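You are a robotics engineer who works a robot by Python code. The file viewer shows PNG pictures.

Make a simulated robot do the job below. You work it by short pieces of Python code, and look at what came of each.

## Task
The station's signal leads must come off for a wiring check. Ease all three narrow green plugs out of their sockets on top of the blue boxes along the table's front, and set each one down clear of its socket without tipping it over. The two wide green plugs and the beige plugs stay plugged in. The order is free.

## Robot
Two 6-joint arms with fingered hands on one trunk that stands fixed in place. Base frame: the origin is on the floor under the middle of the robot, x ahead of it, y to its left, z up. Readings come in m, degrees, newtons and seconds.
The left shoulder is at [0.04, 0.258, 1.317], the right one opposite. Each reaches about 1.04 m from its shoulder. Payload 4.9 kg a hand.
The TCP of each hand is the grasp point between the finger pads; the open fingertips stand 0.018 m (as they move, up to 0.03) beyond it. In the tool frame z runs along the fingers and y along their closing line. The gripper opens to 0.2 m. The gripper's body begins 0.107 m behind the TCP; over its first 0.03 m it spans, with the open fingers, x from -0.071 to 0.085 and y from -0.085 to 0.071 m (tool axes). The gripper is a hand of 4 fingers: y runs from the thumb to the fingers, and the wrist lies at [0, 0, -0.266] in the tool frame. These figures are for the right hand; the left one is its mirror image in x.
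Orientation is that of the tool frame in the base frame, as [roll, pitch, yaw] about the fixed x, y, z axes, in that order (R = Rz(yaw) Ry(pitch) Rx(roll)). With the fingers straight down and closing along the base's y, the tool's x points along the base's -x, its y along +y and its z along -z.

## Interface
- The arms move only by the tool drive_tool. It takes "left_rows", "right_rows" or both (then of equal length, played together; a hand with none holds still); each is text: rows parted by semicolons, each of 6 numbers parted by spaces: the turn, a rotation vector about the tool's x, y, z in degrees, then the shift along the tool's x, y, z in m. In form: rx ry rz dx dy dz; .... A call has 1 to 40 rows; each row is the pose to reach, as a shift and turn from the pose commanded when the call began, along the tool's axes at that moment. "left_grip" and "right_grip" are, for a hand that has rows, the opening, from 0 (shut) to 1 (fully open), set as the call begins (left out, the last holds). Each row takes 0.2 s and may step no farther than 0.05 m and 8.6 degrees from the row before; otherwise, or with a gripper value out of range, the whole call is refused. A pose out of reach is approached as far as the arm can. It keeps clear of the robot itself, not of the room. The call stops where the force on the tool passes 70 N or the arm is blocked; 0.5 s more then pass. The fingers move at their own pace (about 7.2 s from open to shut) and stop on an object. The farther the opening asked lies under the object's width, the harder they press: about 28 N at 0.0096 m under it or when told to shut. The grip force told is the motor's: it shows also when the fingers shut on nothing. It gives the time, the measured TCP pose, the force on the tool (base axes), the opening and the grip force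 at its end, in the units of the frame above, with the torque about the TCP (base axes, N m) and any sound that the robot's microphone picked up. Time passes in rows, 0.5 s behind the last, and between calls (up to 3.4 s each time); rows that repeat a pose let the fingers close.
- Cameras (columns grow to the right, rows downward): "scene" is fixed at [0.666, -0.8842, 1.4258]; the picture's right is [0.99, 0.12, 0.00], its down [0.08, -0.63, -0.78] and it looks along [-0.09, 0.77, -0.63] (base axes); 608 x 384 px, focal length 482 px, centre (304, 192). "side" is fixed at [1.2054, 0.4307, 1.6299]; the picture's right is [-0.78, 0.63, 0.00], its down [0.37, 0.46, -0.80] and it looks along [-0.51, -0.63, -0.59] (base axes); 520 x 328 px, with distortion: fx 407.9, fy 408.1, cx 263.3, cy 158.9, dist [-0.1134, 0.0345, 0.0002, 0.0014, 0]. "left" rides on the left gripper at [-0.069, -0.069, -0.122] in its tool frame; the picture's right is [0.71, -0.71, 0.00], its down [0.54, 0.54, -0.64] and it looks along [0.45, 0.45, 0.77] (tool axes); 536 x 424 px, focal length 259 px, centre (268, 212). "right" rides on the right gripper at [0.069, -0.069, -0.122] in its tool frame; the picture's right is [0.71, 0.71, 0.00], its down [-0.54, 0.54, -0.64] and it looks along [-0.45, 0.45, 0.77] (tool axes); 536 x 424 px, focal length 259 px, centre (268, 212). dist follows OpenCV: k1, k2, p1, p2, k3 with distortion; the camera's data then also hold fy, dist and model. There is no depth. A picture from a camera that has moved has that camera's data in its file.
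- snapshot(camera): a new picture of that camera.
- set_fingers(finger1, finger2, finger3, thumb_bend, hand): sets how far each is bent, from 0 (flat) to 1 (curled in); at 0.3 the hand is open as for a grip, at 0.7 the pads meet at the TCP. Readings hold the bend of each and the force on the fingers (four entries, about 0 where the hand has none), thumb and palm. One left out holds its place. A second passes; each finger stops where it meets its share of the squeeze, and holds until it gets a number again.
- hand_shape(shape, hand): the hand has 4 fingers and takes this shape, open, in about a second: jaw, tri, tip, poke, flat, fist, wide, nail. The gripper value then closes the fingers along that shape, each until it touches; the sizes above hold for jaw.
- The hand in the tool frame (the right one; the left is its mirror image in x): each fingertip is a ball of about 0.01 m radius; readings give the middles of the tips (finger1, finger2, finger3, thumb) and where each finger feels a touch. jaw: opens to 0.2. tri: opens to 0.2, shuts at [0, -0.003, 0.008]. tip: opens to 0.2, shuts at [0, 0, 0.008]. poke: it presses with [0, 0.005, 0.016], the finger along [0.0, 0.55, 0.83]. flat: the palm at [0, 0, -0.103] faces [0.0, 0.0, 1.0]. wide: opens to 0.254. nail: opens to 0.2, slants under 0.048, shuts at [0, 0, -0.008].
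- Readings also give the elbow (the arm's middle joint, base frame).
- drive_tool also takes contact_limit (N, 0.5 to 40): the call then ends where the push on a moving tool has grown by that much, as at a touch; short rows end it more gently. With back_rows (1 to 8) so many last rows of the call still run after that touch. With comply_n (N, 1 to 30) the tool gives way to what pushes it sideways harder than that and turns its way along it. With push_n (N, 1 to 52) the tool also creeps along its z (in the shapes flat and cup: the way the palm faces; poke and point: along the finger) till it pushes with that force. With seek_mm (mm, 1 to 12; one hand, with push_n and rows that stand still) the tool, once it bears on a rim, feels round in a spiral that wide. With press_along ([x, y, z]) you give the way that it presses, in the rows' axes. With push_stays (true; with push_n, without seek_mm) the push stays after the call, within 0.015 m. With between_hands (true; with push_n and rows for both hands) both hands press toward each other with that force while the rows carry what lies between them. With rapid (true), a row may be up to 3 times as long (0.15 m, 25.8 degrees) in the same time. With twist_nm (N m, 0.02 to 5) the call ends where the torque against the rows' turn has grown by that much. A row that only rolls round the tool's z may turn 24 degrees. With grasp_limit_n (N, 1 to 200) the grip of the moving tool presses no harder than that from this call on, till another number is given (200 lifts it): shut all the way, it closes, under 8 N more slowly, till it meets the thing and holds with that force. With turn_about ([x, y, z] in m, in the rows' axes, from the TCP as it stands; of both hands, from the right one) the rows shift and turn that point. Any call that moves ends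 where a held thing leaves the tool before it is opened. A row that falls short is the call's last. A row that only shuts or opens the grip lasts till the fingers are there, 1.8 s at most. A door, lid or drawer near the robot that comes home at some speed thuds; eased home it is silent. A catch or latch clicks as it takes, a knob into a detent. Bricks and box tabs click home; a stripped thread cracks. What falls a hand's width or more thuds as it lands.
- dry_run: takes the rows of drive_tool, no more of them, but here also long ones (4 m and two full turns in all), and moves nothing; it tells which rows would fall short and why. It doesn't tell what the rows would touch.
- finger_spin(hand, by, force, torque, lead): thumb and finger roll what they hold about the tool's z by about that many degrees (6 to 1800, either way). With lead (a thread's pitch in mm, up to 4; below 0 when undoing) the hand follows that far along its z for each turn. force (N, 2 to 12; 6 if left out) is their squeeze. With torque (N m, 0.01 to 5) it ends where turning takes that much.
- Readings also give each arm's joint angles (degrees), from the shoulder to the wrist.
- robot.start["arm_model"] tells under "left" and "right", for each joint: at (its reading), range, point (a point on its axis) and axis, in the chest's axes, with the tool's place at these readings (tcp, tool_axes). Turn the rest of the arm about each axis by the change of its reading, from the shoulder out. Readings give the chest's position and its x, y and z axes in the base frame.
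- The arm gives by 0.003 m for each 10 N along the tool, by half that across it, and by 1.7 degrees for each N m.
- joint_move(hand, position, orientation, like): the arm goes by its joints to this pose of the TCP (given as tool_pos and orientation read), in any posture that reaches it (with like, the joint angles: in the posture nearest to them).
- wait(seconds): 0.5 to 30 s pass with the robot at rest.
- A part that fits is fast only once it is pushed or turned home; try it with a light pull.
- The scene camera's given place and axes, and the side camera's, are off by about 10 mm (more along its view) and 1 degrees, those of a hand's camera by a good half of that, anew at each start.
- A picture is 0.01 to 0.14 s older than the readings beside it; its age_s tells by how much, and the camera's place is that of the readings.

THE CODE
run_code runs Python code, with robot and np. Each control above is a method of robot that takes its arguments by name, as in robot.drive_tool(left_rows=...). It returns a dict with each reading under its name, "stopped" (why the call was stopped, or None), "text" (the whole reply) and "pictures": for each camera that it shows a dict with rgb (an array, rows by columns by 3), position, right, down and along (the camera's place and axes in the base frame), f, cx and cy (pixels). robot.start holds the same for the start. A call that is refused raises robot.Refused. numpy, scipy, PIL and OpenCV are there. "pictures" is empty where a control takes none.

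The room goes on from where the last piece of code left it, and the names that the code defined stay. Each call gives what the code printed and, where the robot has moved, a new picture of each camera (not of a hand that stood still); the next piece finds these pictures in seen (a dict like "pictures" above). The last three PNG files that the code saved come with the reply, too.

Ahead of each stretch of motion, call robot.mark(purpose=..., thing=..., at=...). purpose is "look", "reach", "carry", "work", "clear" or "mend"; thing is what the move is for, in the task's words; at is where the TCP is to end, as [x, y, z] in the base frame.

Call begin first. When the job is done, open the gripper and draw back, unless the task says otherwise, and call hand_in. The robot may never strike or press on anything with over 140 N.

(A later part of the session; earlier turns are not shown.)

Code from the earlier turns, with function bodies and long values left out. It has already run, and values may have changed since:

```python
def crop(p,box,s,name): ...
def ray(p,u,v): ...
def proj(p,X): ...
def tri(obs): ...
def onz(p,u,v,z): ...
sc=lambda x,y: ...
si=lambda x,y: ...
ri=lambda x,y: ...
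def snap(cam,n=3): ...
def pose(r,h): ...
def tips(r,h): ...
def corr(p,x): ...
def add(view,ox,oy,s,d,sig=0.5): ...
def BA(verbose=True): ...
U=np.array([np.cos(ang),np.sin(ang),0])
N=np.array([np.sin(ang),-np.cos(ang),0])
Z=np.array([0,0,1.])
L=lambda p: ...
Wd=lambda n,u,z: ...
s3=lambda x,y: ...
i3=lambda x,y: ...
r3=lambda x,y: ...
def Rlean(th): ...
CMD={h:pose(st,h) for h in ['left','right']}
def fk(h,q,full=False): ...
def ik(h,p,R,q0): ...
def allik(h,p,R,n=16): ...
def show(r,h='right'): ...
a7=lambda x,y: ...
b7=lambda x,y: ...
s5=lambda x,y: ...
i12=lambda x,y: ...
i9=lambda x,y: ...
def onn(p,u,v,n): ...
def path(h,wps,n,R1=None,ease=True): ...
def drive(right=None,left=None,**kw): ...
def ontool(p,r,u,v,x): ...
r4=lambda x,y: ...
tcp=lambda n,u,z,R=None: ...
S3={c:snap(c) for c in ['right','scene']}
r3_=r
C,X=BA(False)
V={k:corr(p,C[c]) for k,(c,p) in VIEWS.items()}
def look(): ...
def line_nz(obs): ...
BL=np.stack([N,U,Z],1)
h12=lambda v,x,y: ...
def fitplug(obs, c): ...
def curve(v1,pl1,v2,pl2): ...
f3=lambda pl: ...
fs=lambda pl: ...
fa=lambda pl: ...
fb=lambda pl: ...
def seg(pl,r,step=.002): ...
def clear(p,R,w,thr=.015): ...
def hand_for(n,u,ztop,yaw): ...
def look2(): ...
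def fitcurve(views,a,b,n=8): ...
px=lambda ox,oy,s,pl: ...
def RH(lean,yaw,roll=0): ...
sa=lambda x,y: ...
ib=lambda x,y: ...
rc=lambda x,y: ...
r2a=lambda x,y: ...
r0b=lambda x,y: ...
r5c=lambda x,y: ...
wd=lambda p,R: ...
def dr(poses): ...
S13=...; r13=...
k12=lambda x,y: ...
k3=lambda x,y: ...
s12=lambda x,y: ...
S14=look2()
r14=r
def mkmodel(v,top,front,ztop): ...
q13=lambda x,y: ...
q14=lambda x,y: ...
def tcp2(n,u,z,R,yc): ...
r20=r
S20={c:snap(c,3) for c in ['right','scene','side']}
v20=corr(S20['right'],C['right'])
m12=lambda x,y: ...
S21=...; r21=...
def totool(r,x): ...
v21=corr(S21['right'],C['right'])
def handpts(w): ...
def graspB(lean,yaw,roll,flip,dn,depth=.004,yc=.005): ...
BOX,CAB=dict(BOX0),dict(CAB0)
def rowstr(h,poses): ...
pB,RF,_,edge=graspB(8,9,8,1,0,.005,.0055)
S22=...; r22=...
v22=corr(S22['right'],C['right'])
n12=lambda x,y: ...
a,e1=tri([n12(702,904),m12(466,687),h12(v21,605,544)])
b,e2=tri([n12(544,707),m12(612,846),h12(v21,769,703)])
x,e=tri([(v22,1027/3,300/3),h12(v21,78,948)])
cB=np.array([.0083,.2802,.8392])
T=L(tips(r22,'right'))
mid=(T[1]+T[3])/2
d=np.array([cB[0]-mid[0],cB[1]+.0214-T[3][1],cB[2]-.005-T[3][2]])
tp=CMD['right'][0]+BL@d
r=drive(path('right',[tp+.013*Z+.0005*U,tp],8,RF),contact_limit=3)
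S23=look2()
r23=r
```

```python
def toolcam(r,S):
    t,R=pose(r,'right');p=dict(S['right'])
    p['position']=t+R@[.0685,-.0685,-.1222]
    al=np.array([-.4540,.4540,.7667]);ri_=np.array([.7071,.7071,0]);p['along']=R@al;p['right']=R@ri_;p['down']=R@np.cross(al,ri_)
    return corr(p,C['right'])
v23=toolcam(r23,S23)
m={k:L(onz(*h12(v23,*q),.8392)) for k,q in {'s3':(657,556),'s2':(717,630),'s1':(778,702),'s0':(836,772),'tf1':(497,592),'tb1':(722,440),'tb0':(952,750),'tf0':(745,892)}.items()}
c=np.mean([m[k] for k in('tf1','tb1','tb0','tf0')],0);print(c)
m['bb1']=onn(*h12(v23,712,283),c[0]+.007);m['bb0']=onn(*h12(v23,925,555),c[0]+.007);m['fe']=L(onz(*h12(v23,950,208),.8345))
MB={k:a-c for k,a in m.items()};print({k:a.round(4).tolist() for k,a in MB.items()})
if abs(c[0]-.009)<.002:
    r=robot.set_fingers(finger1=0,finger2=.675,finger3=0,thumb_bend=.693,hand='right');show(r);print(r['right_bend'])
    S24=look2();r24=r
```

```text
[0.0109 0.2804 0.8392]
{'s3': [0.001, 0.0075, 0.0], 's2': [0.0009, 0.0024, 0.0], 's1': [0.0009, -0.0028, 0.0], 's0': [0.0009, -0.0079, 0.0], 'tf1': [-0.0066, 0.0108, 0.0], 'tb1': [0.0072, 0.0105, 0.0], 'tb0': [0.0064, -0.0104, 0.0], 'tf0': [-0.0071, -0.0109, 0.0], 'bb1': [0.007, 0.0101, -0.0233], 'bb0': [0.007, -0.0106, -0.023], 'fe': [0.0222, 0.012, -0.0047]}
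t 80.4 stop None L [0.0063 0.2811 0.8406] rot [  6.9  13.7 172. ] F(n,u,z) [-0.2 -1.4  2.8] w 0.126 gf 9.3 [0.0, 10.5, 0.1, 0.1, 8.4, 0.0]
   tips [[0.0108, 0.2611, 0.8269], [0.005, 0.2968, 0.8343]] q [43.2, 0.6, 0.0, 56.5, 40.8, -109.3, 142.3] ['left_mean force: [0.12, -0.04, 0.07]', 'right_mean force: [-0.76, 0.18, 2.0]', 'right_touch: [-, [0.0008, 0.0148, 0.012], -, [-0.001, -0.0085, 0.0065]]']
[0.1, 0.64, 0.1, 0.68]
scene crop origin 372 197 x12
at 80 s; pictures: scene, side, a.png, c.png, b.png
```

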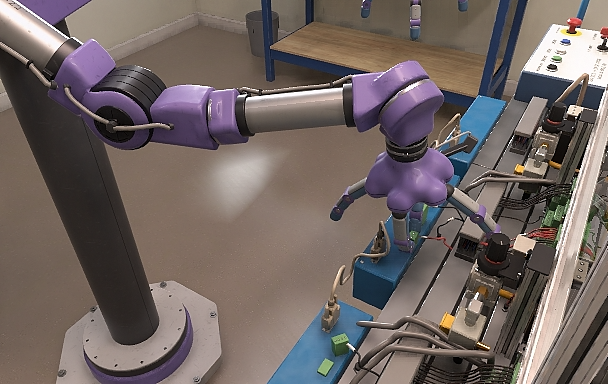

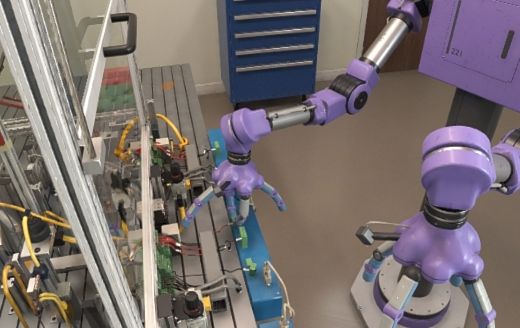

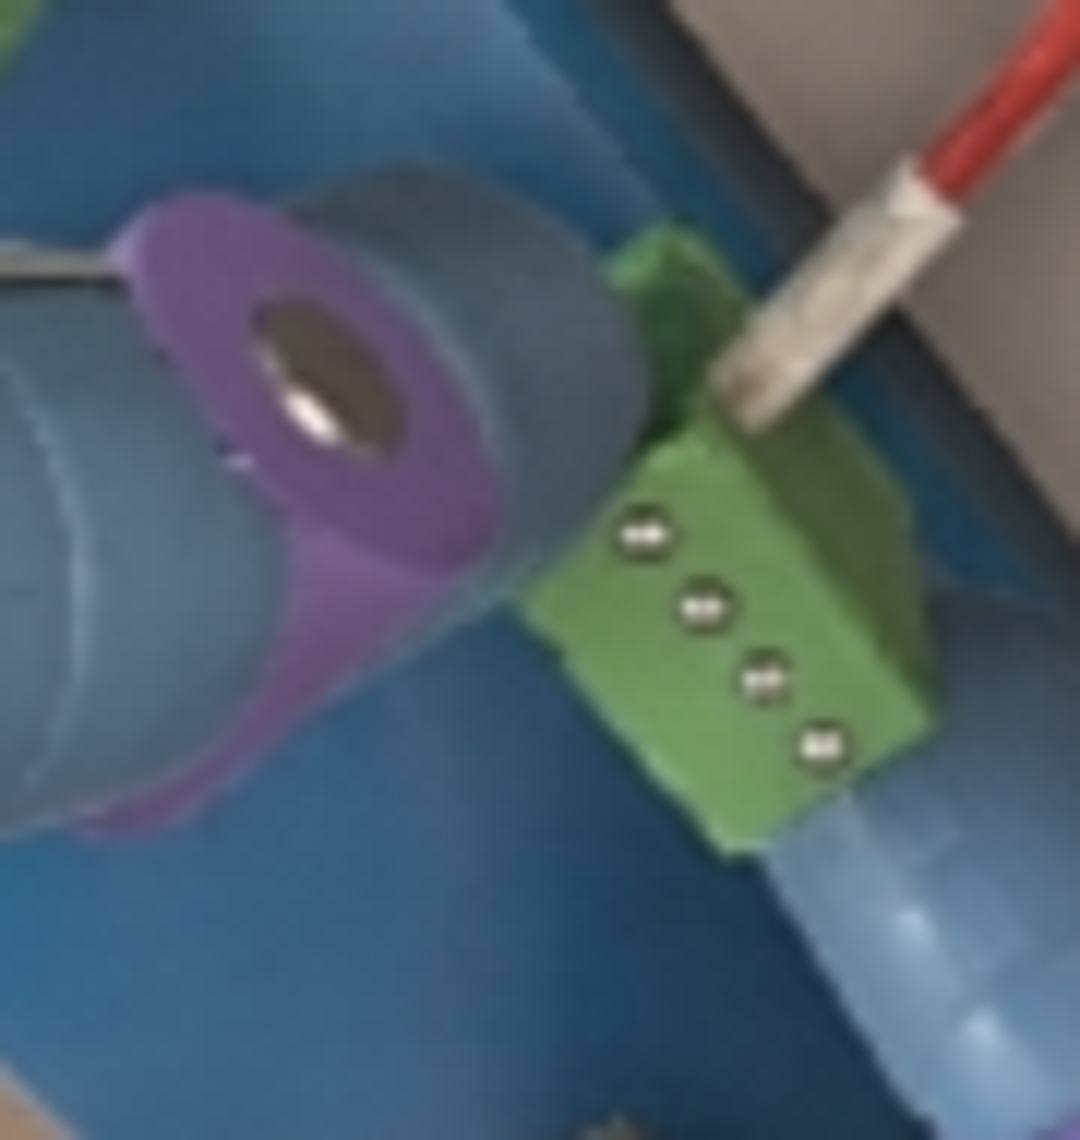

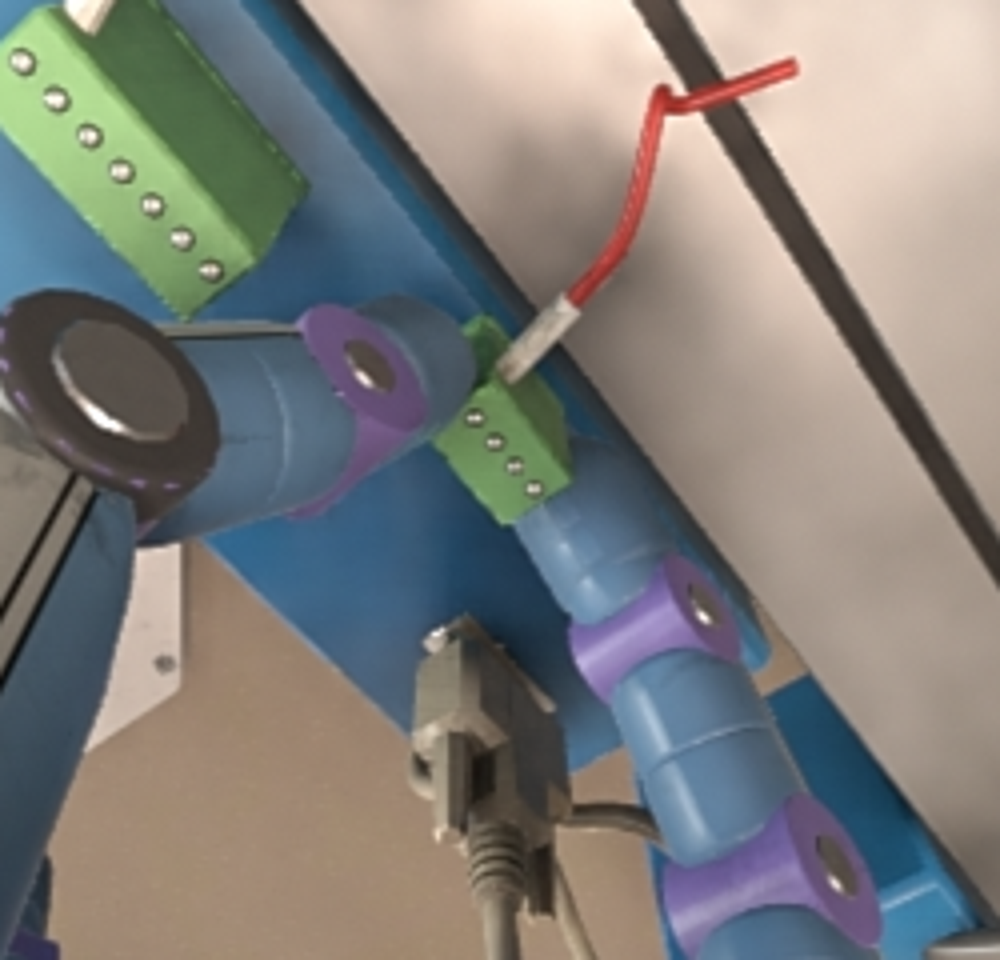

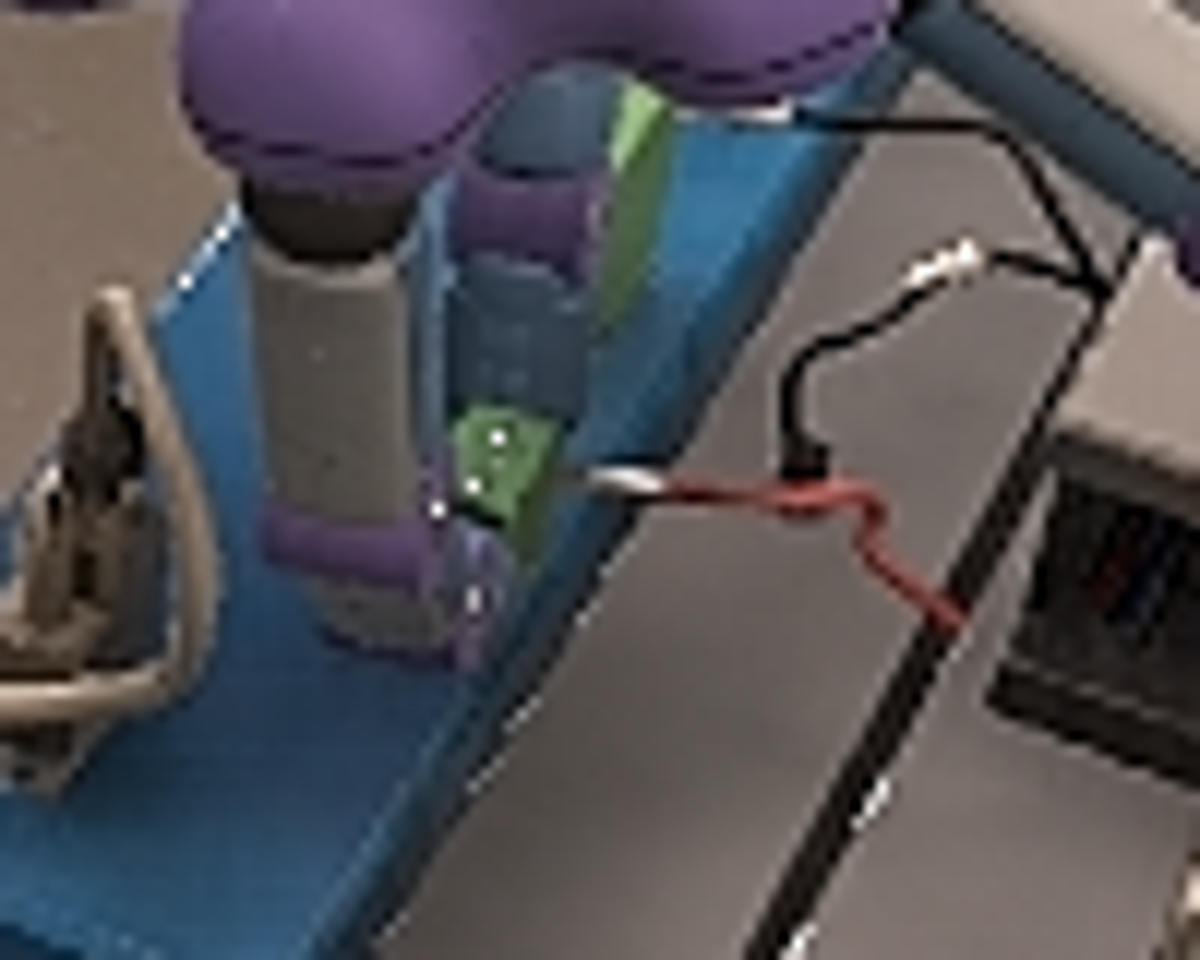

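```python
p0=CMD['right'][0].copy()
robot.mark(purpose='work',thing='narrow green plug with the red lead',at=(p0+.009*Z).tolist())
r=drive([(p0+.001*i*Z,RF) for i in range(1,10)]);print(r['right_bend'])
S25=look2();r25=r
```

```text
t 82.6 stop None L [0.0062 0.2831 0.8474] rot [  7.   14.2 172. ] F(n,u,z) [-2.8 -3.1 -2.4] w 0.1259 gf 4.2 [0.0, 5.2, 0.0, 0.0, 3.4, 0.1]
   tips [[0.0104, 0.2612, 0.8322], [0.005, 0.2983, 0.8403]] q [43.2, 0.7, 0.0, 57.4, 41.7, -110.5, 142.9] ['right_touch: [-, [0.0014, 0.0165, 0.0126], -, [-0.0014, -0.0056, 0.0102]]']
[0.1, 0.63, 0.1, 0.69]
scene crop origin 372 193 x12
at 83 s; pictures: scene, right, side, a.png, c.png, b.png
```

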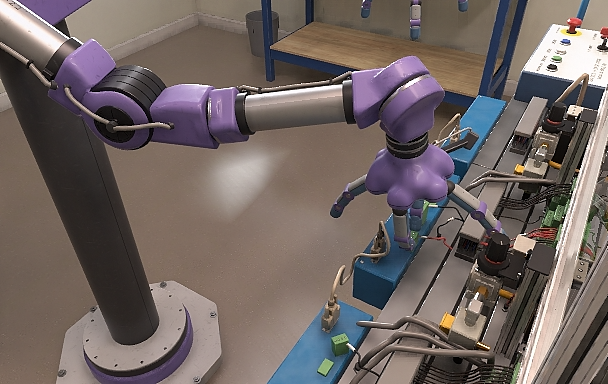

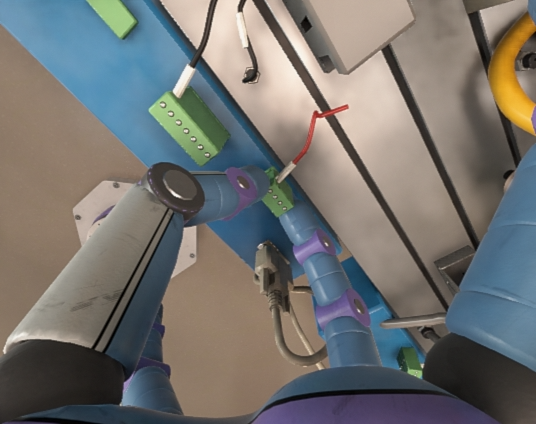

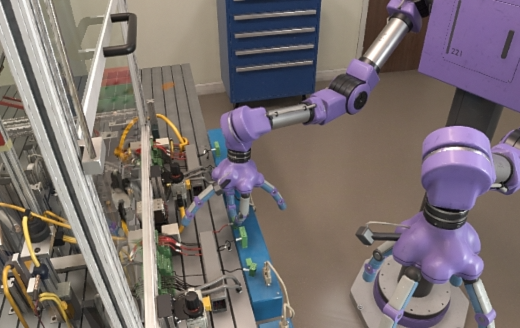

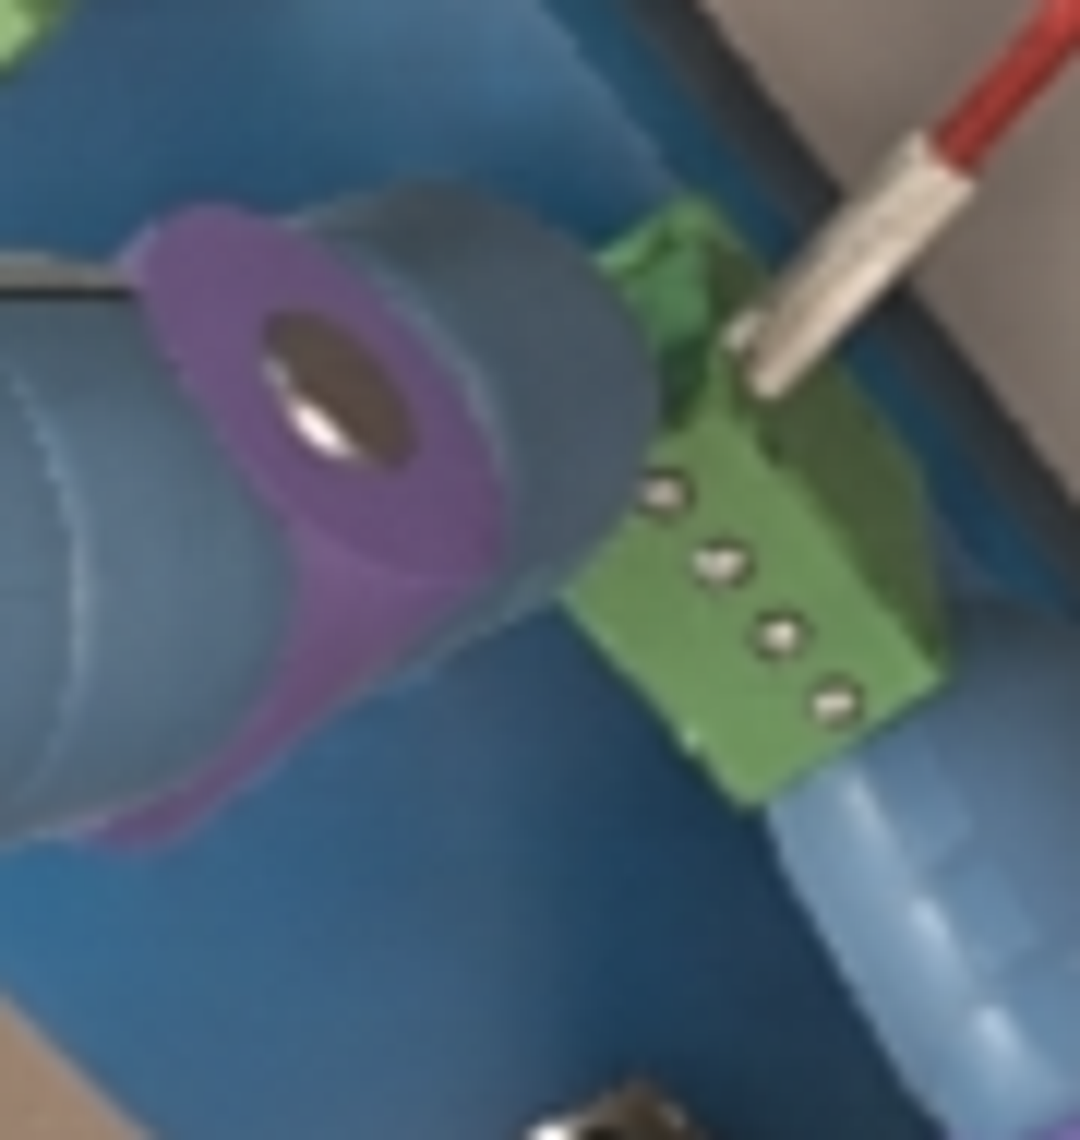

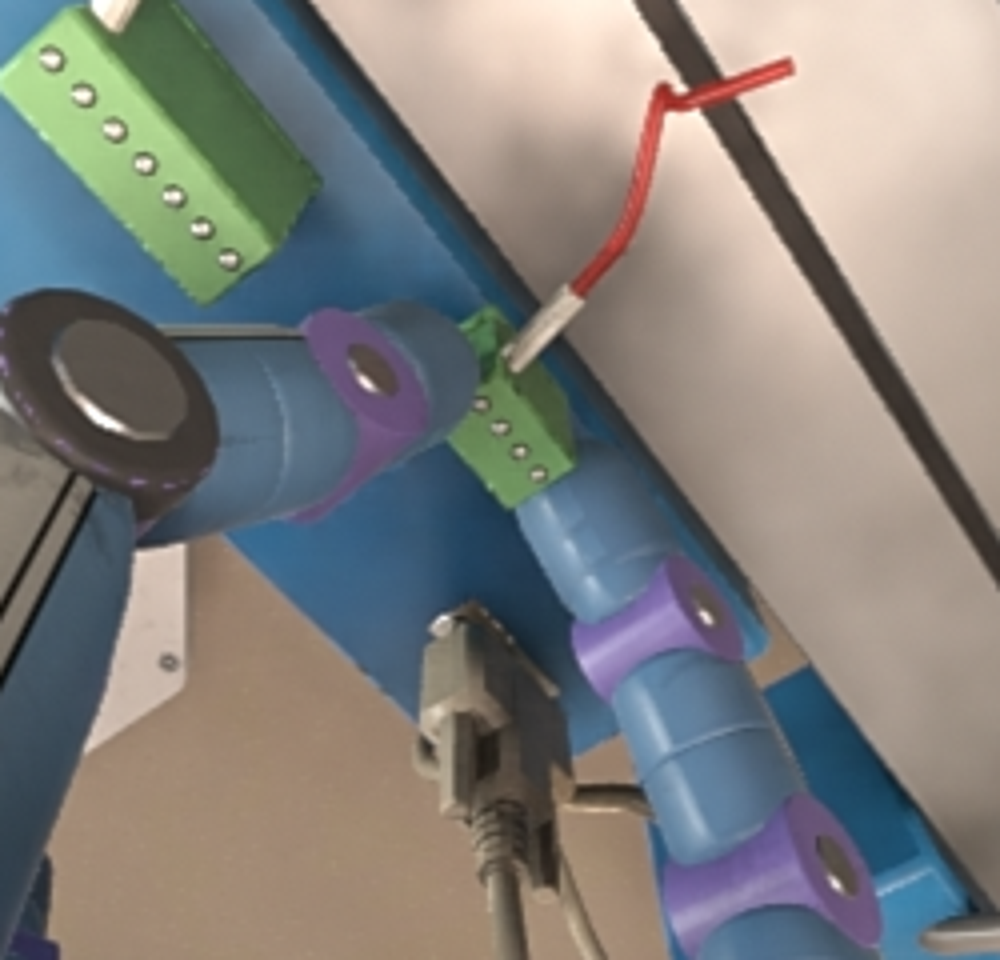

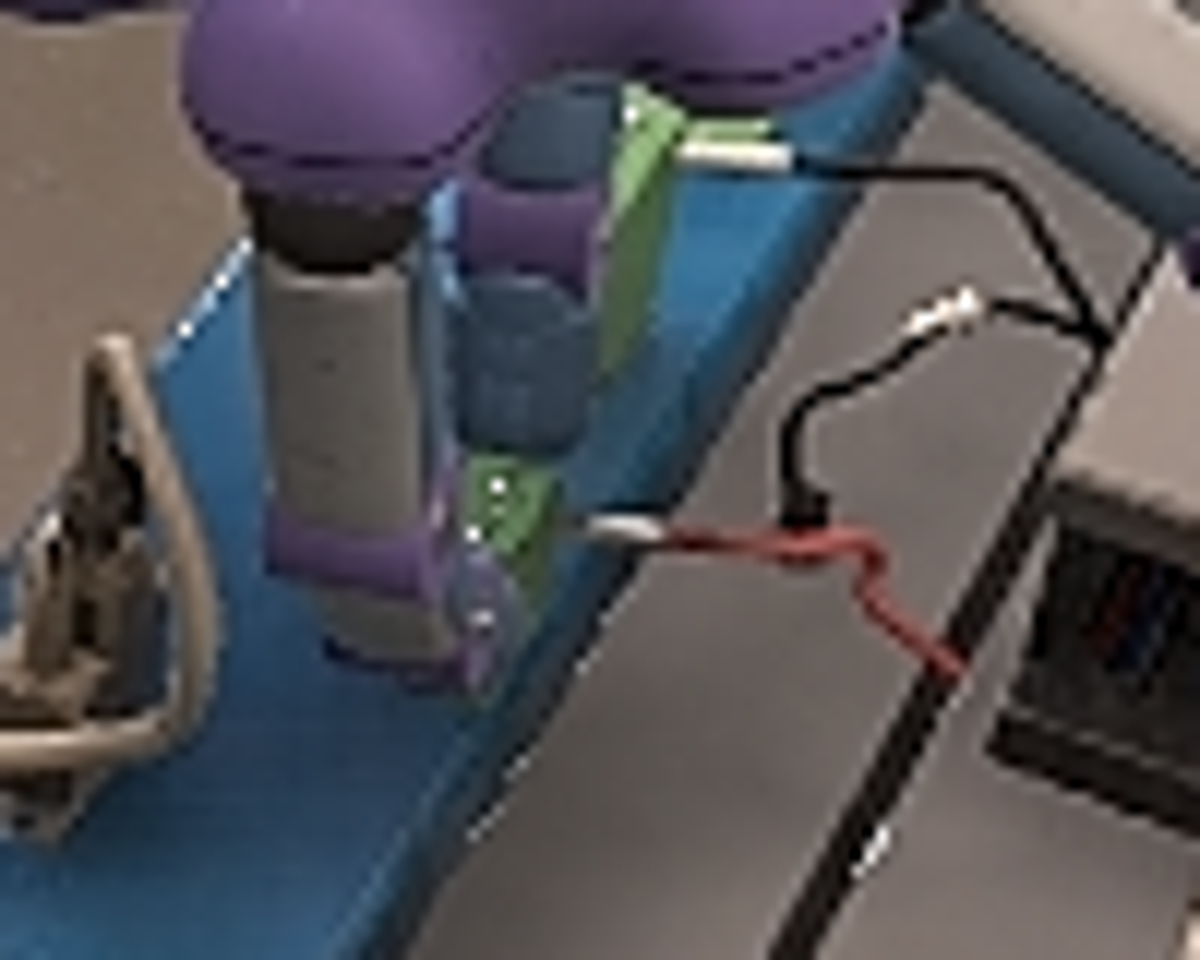

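```python
RF2=RH(8,8,5.5)@np.diag([-1,-1,1])
th=p0+RF@[0,-.0186,.0084]          # commanded thumb tip at the first grip
tp=th+.0012*N-.0005*U-.0013*Z-RF2@[0,-.0186,.0084]
print(clear(tp,RF2,(.029,.0186),.008))
robot.mark(purpose='mend',thing='narrow green plug with the red lead',at=tp.tolist())
r=robot.set_fingers(finger2=.632,thumb_bend=.672,hand='right');show(r)
r=drive(path('right',[tp],5,RF2),contact_limit=3,grasp_limit_n=200);RF=RF2
if not r['stopped']:
    r=robot.set_fingers(finger2=.8,thumb_bend=.8,hand='right');show(r);print(r['right_bend'])
S26=look2();r26=r
```

```text
{'f2-box2': 6.6, 'f2-cab2': 5.1, 'th-W2': -1.4, 'near-white': 7.6}
t 83.5 stop None L [0.0069 0.2828 0.8489] rot [  7.   14.2 171.9] F(n,u,z) [ 0.4 -0.2  0.4] w 0.1264 gf 0.1 [0.0, 0.0, 0.0, 0.1, 0.0, 0.0]
   tips [[0.0125, 0.2564, 0.8361], [0.0056, 0.3012, 0.8426]] q [43.2, 0.6, 0.0, 57.6, 41.8, -110.7, 143.0] ['left_mean force: [-0.03, -0.07, 0.07]', 'right_mean force: [-0.28, 0.19, -0.37]']
t 84.9 stop None L [0.0066 0.2829 0.8392] rot [  6.6  10.4 172.6] F(n,u,z) [ 0.3 -0.5  0.5] w 0.1265 gf 0.1 [0.0, 0.0, 0.1, 0.1, 0.0, 0.0]
   tips [[0.0112, 0.2555, 0.8283], [0.0061, 0.3007, 0.8335]] q [43.7, -0.4, 0.0, 55.6, 37.8, -109.4, 143.2] []
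t 85.8 stop None L [0.0065 0.2879 0.8389] rot [  6.4  10.6 172.7] F(n,u,z) [-1.   7.5 -0.1] w 0.1252 gf 15.1 [0.1, 10.9, 0.1, 0.1, 18.7, 0.0]
   tips [[0.0117, 0.2633, 0.8274], [0.0061, 0.2973, 0.8323]] q [43.8, -0.6, 0.0, 55.3, 37.6, -109.0, 143.2] ['left_mean force: [-0.31, -0.01, 0.11]', 'right_mean force: [2.01, 4.05, 0.02]', 'right_touch: [-, [0.0004, 0.0193, 0.0106], -, [-0.0011, -0.0036, 0.0062]]']
[0.1, 0.63, 0.1, 0.69]
scene crop origin 372 198 x12
at 86 s; pictures: scene, right, side, a.png, c.png, b.png
```

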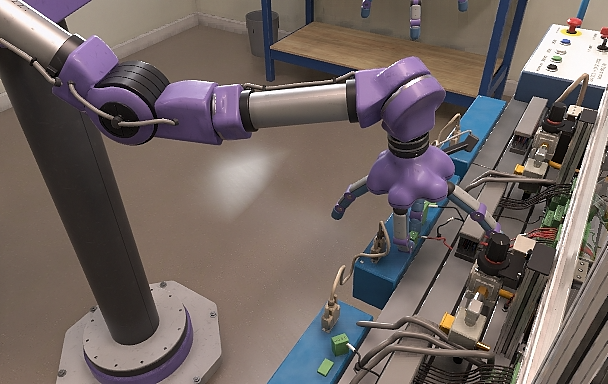

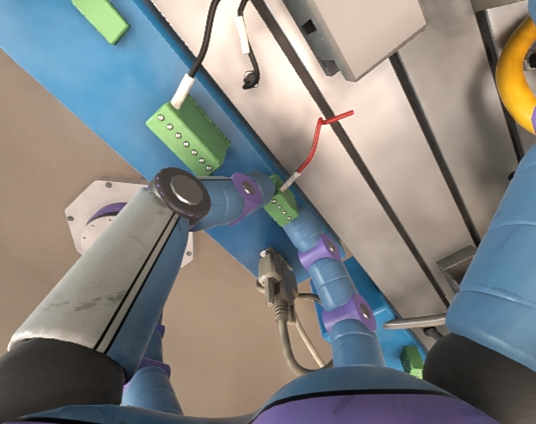

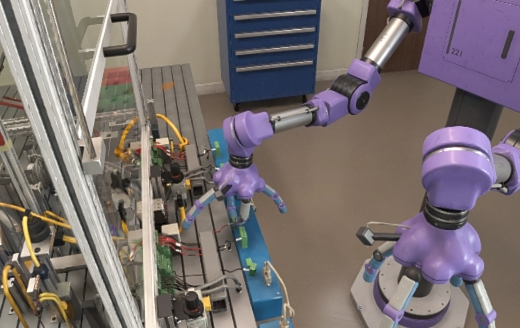

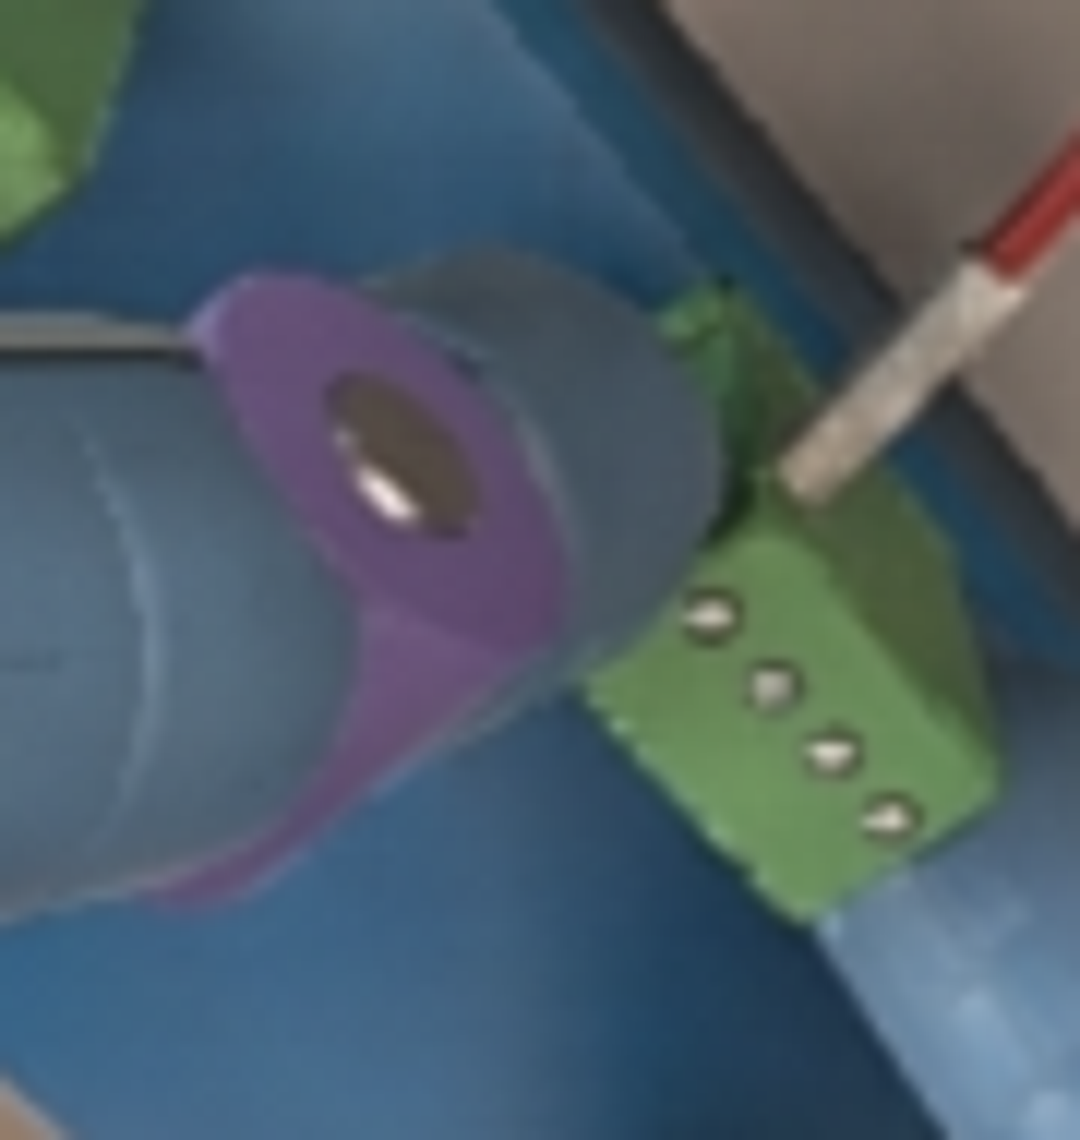

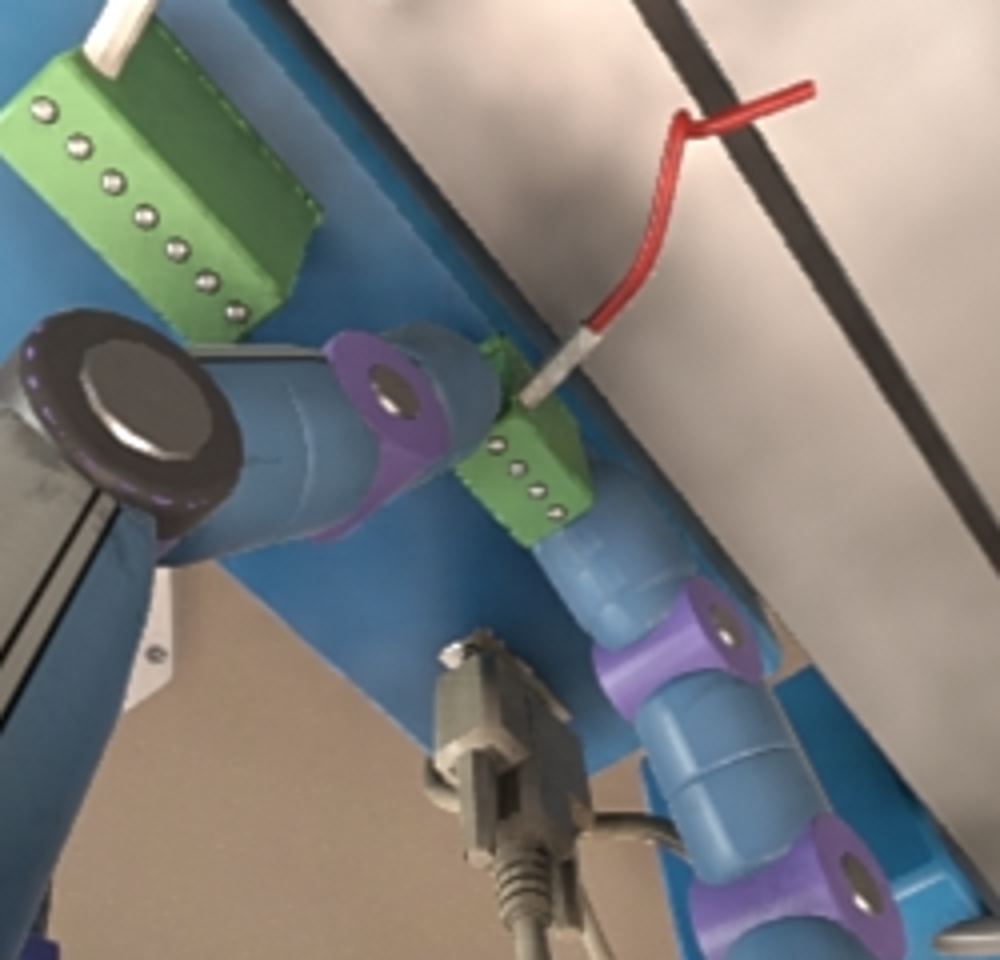

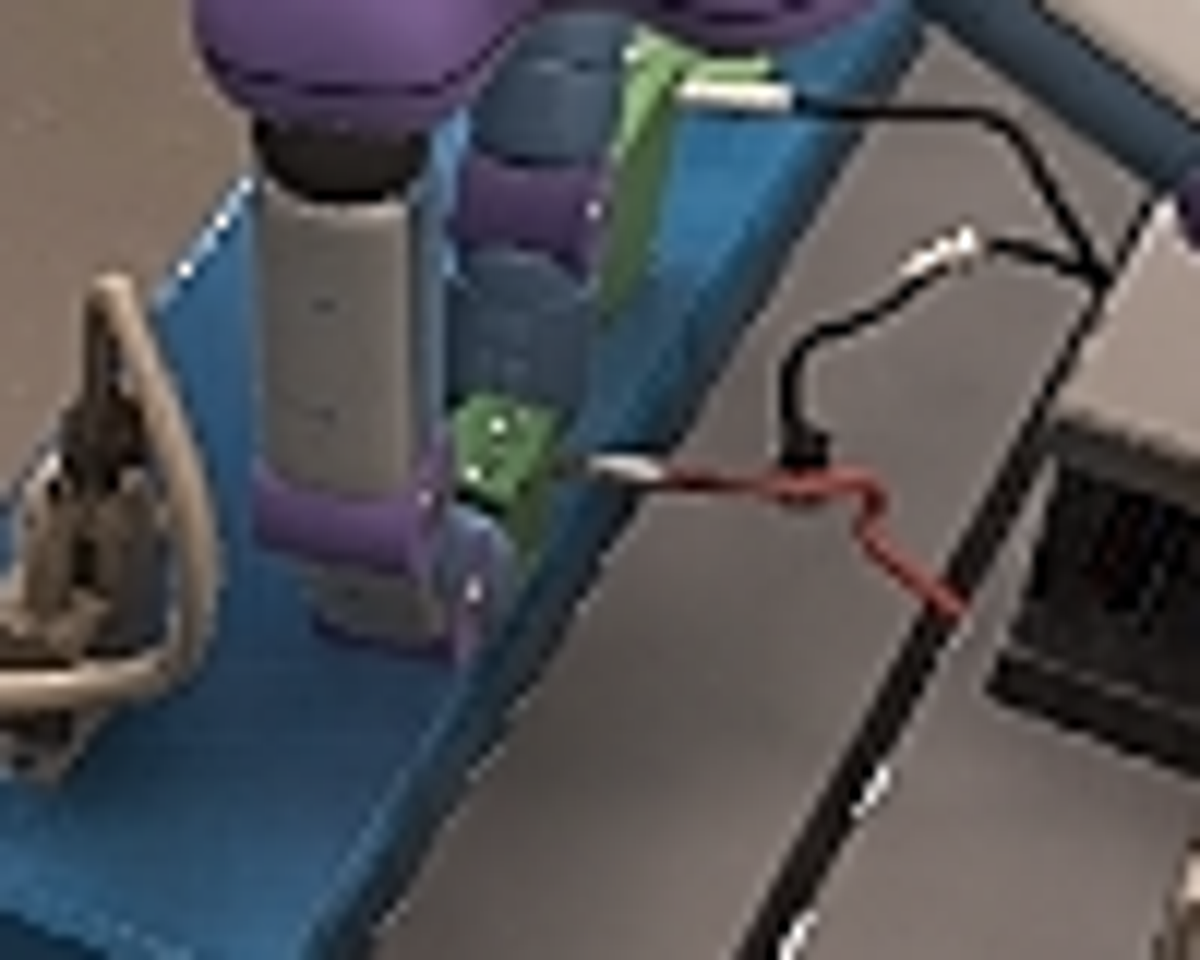

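```python
p0=CMD['right'][0].copy()
robot.mark(purpose='work',thing='narrow green plug with the red lead',at=(p0+.005*U+.009*Z).tolist())
r=drive([(p0+.003*U,RF),(p0+.005*U,RF)]+[(p0+.005*U+.001*i*Z,RF) for i in range(1,10)]);print(r['right_bend'])
S27=look2();r27=r
```

```text
t 88.3 stop None L [0.0078 0.2861 0.8466] rot [  6.6  10.4 172.6] F(n,u,z) [ 1.4 -0.4 -0.3] w 0.1249 gf 14.3 [0.0, 14.1, 0.0, 0.1, 13.9, 0.0]
   tips [[0.015, 0.2566, 0.8326], [0.0079, 0.2883, 0.8446]] q [44.4, -0.7, 0.0, 55.5, 37.9, -110.3, 143.9] ['right_touch: [-, [0.0017, 0.0256, 0.0096], -, [0.0002, 0.0044, 0.0038]]', 'heard: pop']
[0.1, 0.6, 0.1, 0.68]
scene crop origin 374 192 x12
at 89 s; pictures: scene, right, side, a.png, c.png, b.png
```

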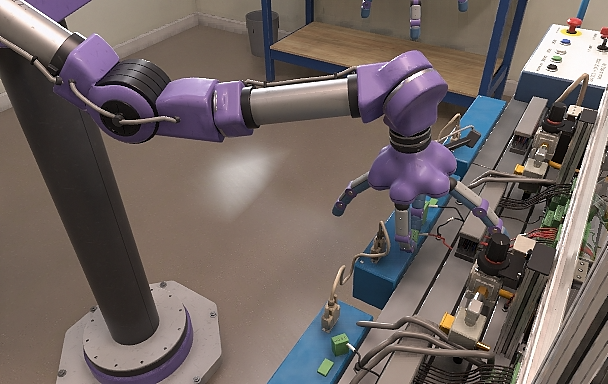

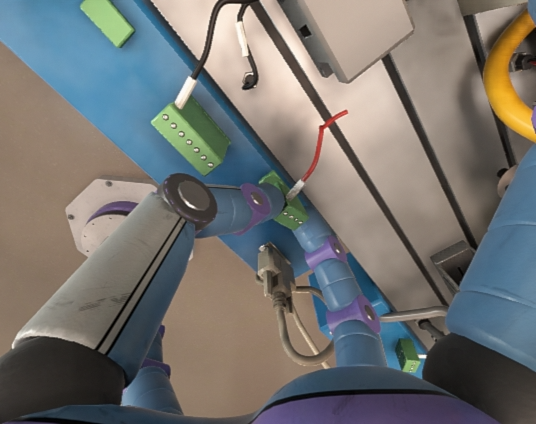

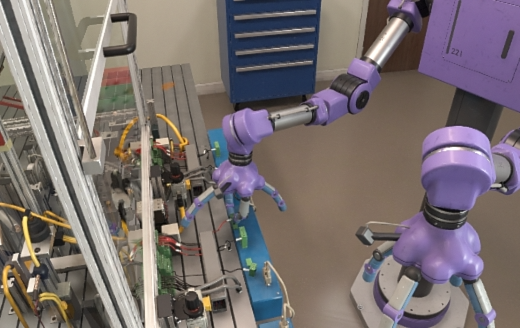

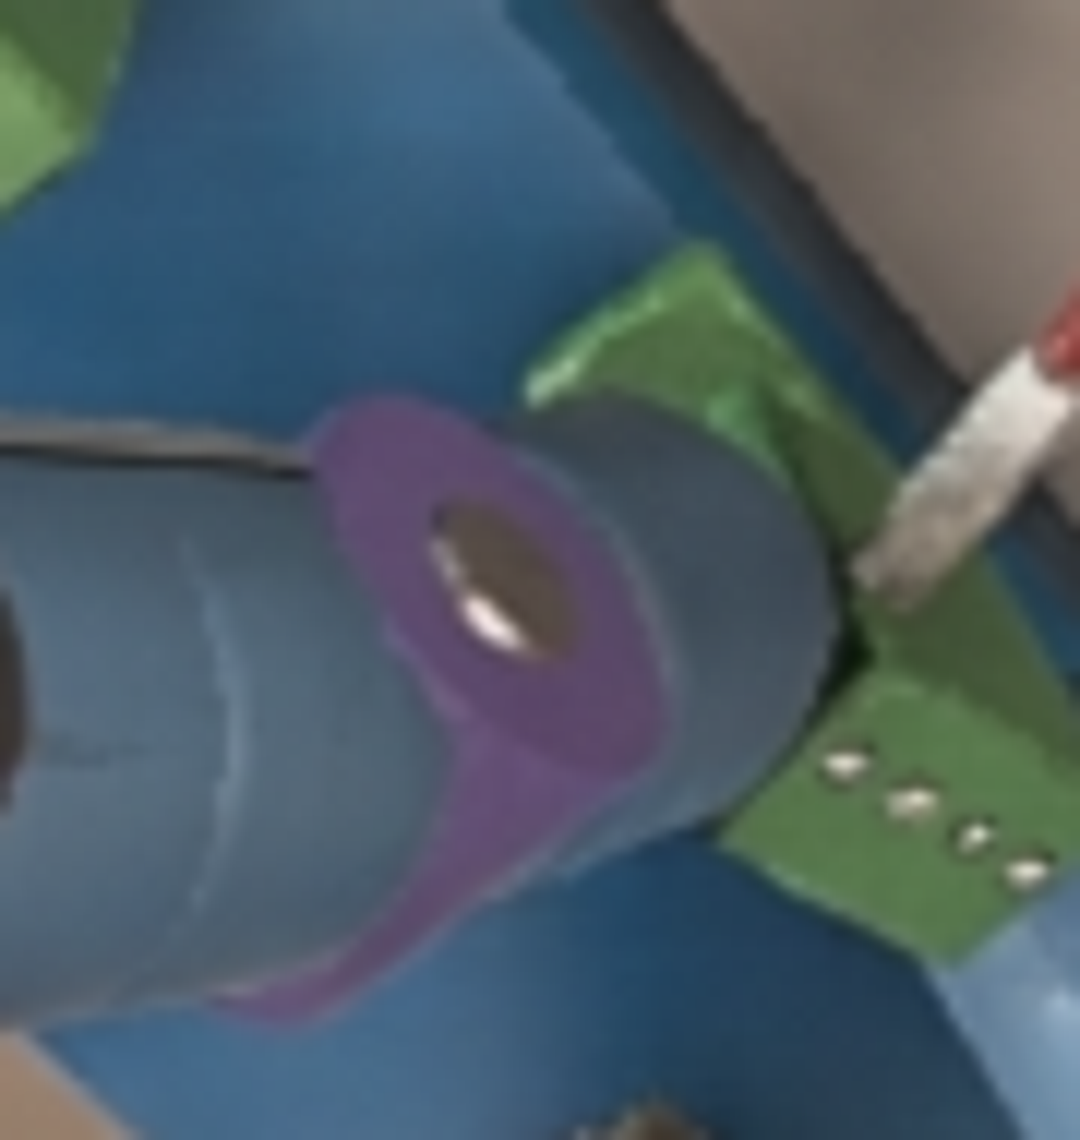

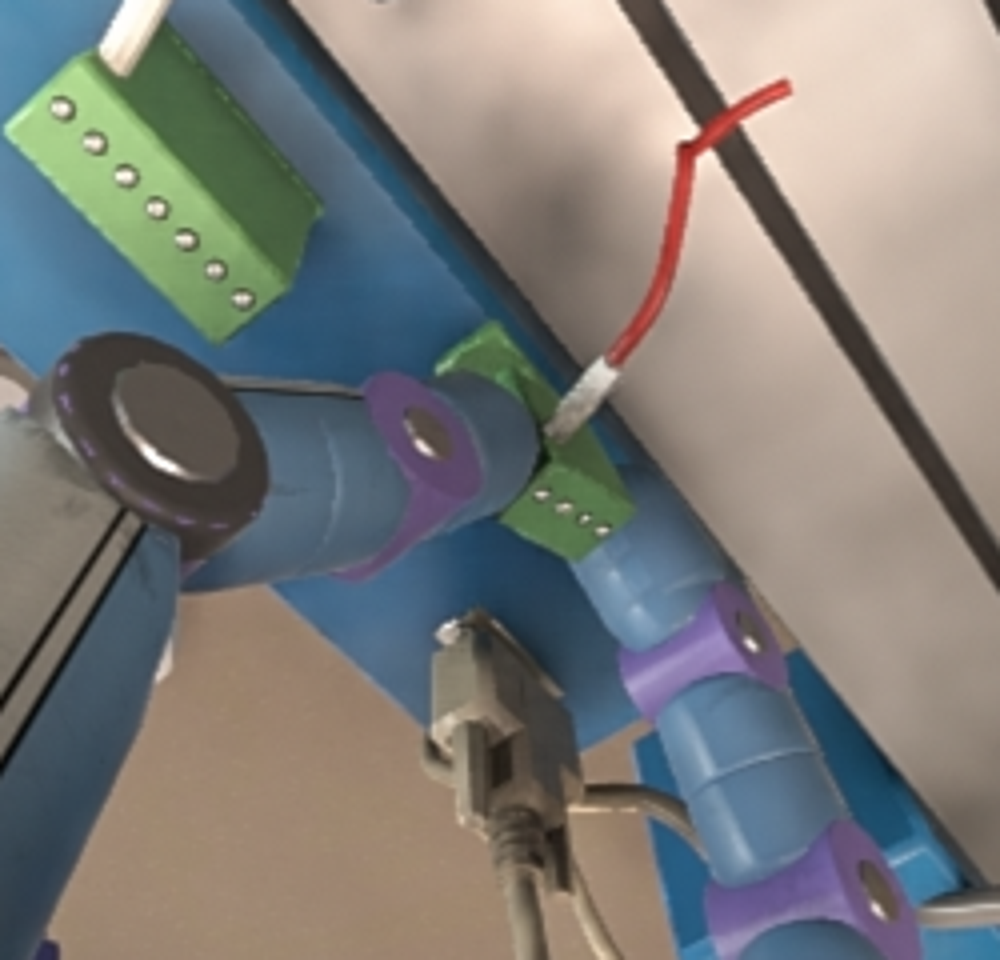

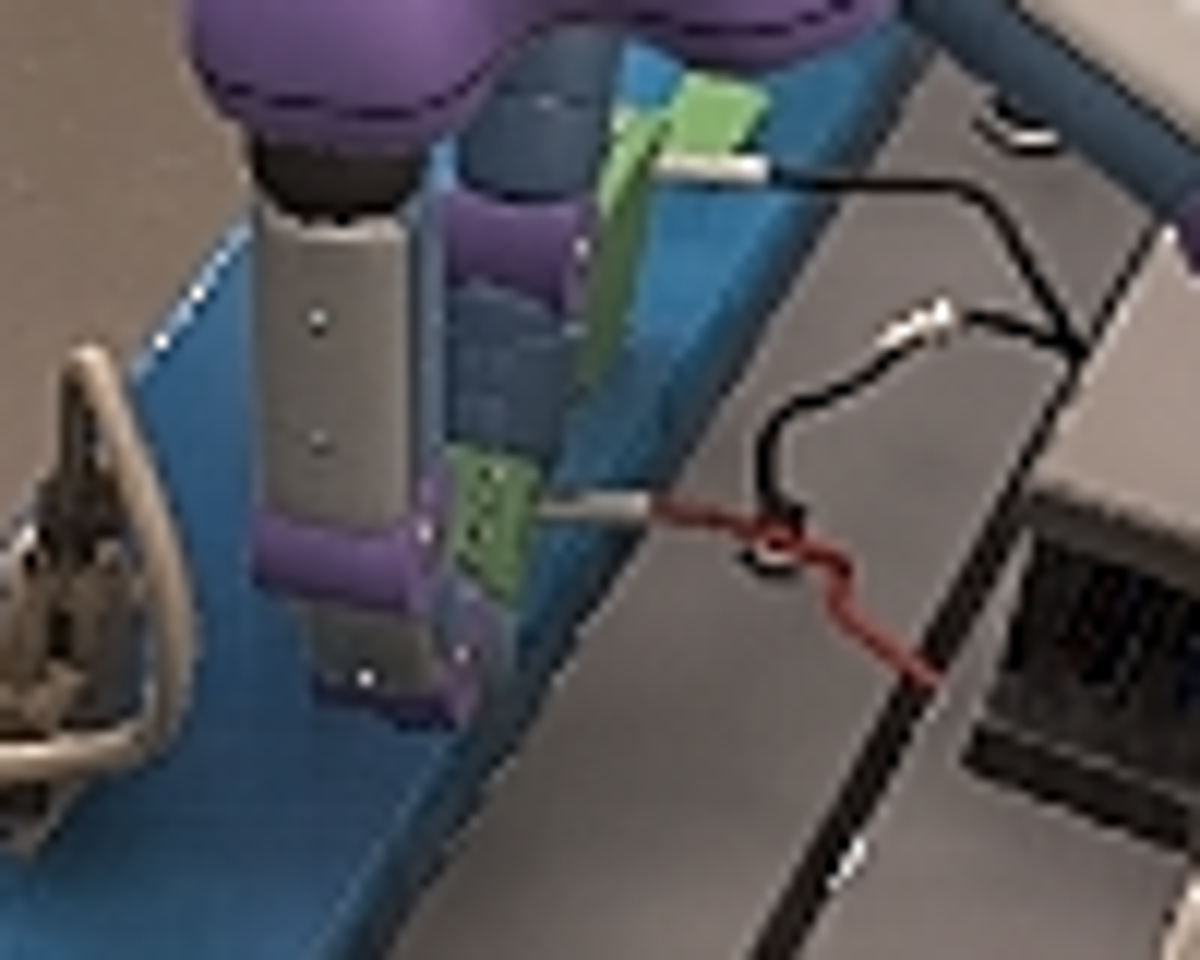

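```python
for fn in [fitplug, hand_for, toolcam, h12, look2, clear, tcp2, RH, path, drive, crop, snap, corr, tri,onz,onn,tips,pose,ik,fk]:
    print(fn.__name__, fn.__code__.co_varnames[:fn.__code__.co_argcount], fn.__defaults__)
print({k:np.round(v,4).tolist() for k,v in MB.items()})
print({k:np.round(v,3).tolist() for k,v in BOX.items()}); print(list(CAB))
print(list(S27.keys()), S27['right'].keys())
from PIL import Image
im=Image.fromarray(S27['right']['rgb']); im.crop((235,160,325,250)).resize((1080,1080),Image.BICUBIC).save('a.png')
im.resize((1072,848),Image.BICUBIC).save('c.png')
Image.fromarray(S27['scene']['rgb']).resize((1216,768),Image.BICUBIC).save('b.png')
```

```text
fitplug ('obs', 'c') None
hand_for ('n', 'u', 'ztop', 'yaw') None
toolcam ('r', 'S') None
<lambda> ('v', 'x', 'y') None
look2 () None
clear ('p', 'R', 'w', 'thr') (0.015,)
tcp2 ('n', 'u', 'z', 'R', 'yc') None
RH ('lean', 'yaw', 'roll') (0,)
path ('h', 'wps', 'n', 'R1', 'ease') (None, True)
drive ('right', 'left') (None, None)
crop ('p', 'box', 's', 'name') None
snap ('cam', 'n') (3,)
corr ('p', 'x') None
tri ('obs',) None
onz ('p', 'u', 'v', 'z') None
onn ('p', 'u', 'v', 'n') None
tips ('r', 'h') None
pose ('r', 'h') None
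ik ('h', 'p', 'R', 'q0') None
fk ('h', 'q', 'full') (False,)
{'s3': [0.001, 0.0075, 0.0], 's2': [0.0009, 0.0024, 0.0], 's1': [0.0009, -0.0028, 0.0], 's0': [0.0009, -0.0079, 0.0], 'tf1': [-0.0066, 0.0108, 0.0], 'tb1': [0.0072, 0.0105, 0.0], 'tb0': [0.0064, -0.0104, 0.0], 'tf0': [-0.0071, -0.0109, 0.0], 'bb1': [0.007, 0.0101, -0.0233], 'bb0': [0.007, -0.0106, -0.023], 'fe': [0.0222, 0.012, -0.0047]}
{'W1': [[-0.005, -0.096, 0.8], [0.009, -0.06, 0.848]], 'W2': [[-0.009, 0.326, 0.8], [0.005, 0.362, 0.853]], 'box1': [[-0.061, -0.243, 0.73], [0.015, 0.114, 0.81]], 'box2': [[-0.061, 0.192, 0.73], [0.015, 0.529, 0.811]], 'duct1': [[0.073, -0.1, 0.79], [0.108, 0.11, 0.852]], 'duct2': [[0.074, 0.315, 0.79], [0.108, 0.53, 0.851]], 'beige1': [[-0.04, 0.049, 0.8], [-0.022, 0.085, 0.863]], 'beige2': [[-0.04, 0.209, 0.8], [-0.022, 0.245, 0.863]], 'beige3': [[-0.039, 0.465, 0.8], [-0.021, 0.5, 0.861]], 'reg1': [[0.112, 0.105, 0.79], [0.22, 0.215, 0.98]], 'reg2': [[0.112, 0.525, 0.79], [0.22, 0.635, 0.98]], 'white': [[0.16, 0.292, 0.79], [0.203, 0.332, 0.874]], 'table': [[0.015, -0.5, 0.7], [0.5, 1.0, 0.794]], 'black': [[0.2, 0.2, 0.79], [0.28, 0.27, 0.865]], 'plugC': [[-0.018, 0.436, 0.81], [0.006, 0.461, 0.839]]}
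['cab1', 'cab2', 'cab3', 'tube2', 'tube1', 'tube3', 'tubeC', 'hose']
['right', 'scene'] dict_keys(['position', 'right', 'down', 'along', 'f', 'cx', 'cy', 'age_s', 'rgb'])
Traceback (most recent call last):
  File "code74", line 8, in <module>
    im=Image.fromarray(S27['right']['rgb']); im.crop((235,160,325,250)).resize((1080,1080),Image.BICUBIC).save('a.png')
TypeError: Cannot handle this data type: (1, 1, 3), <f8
at 89 s; pictures: none, as the robot has not moved
```

```python
crop(S27['right'],(235,160,325,250),12,'a.png')
crop(S27['right'],(150,90,420,330),4,'c.png')
sc=S27['scene']
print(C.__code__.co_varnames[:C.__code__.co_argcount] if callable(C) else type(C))
print(V.keys())
def proj(v,P):
    d=np.array(P)-v['position']; z=d@v['along']; return v['cx']+v['f']*(d@v['right'])/z, v['cy']+v['f']*(d@v['down'])/z
print(proj(V['sc0'],Wd(.008,.28,.84)), proj(V['si0'],Wd(.008,.28,.84)))
x,y=proj(V['sc0'],Wd(.008,.28,.84)); x=int(x);y=int(y)
crop(sc,(x-45,y-35,x+55,y+45),11,'b.png'); print(x-45,y-35)
```

```text
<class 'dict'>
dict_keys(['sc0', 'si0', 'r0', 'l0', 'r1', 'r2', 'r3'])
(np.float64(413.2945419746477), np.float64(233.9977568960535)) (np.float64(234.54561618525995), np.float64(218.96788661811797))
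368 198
at 89 s; pictures: a.png, c.png, b.png
```

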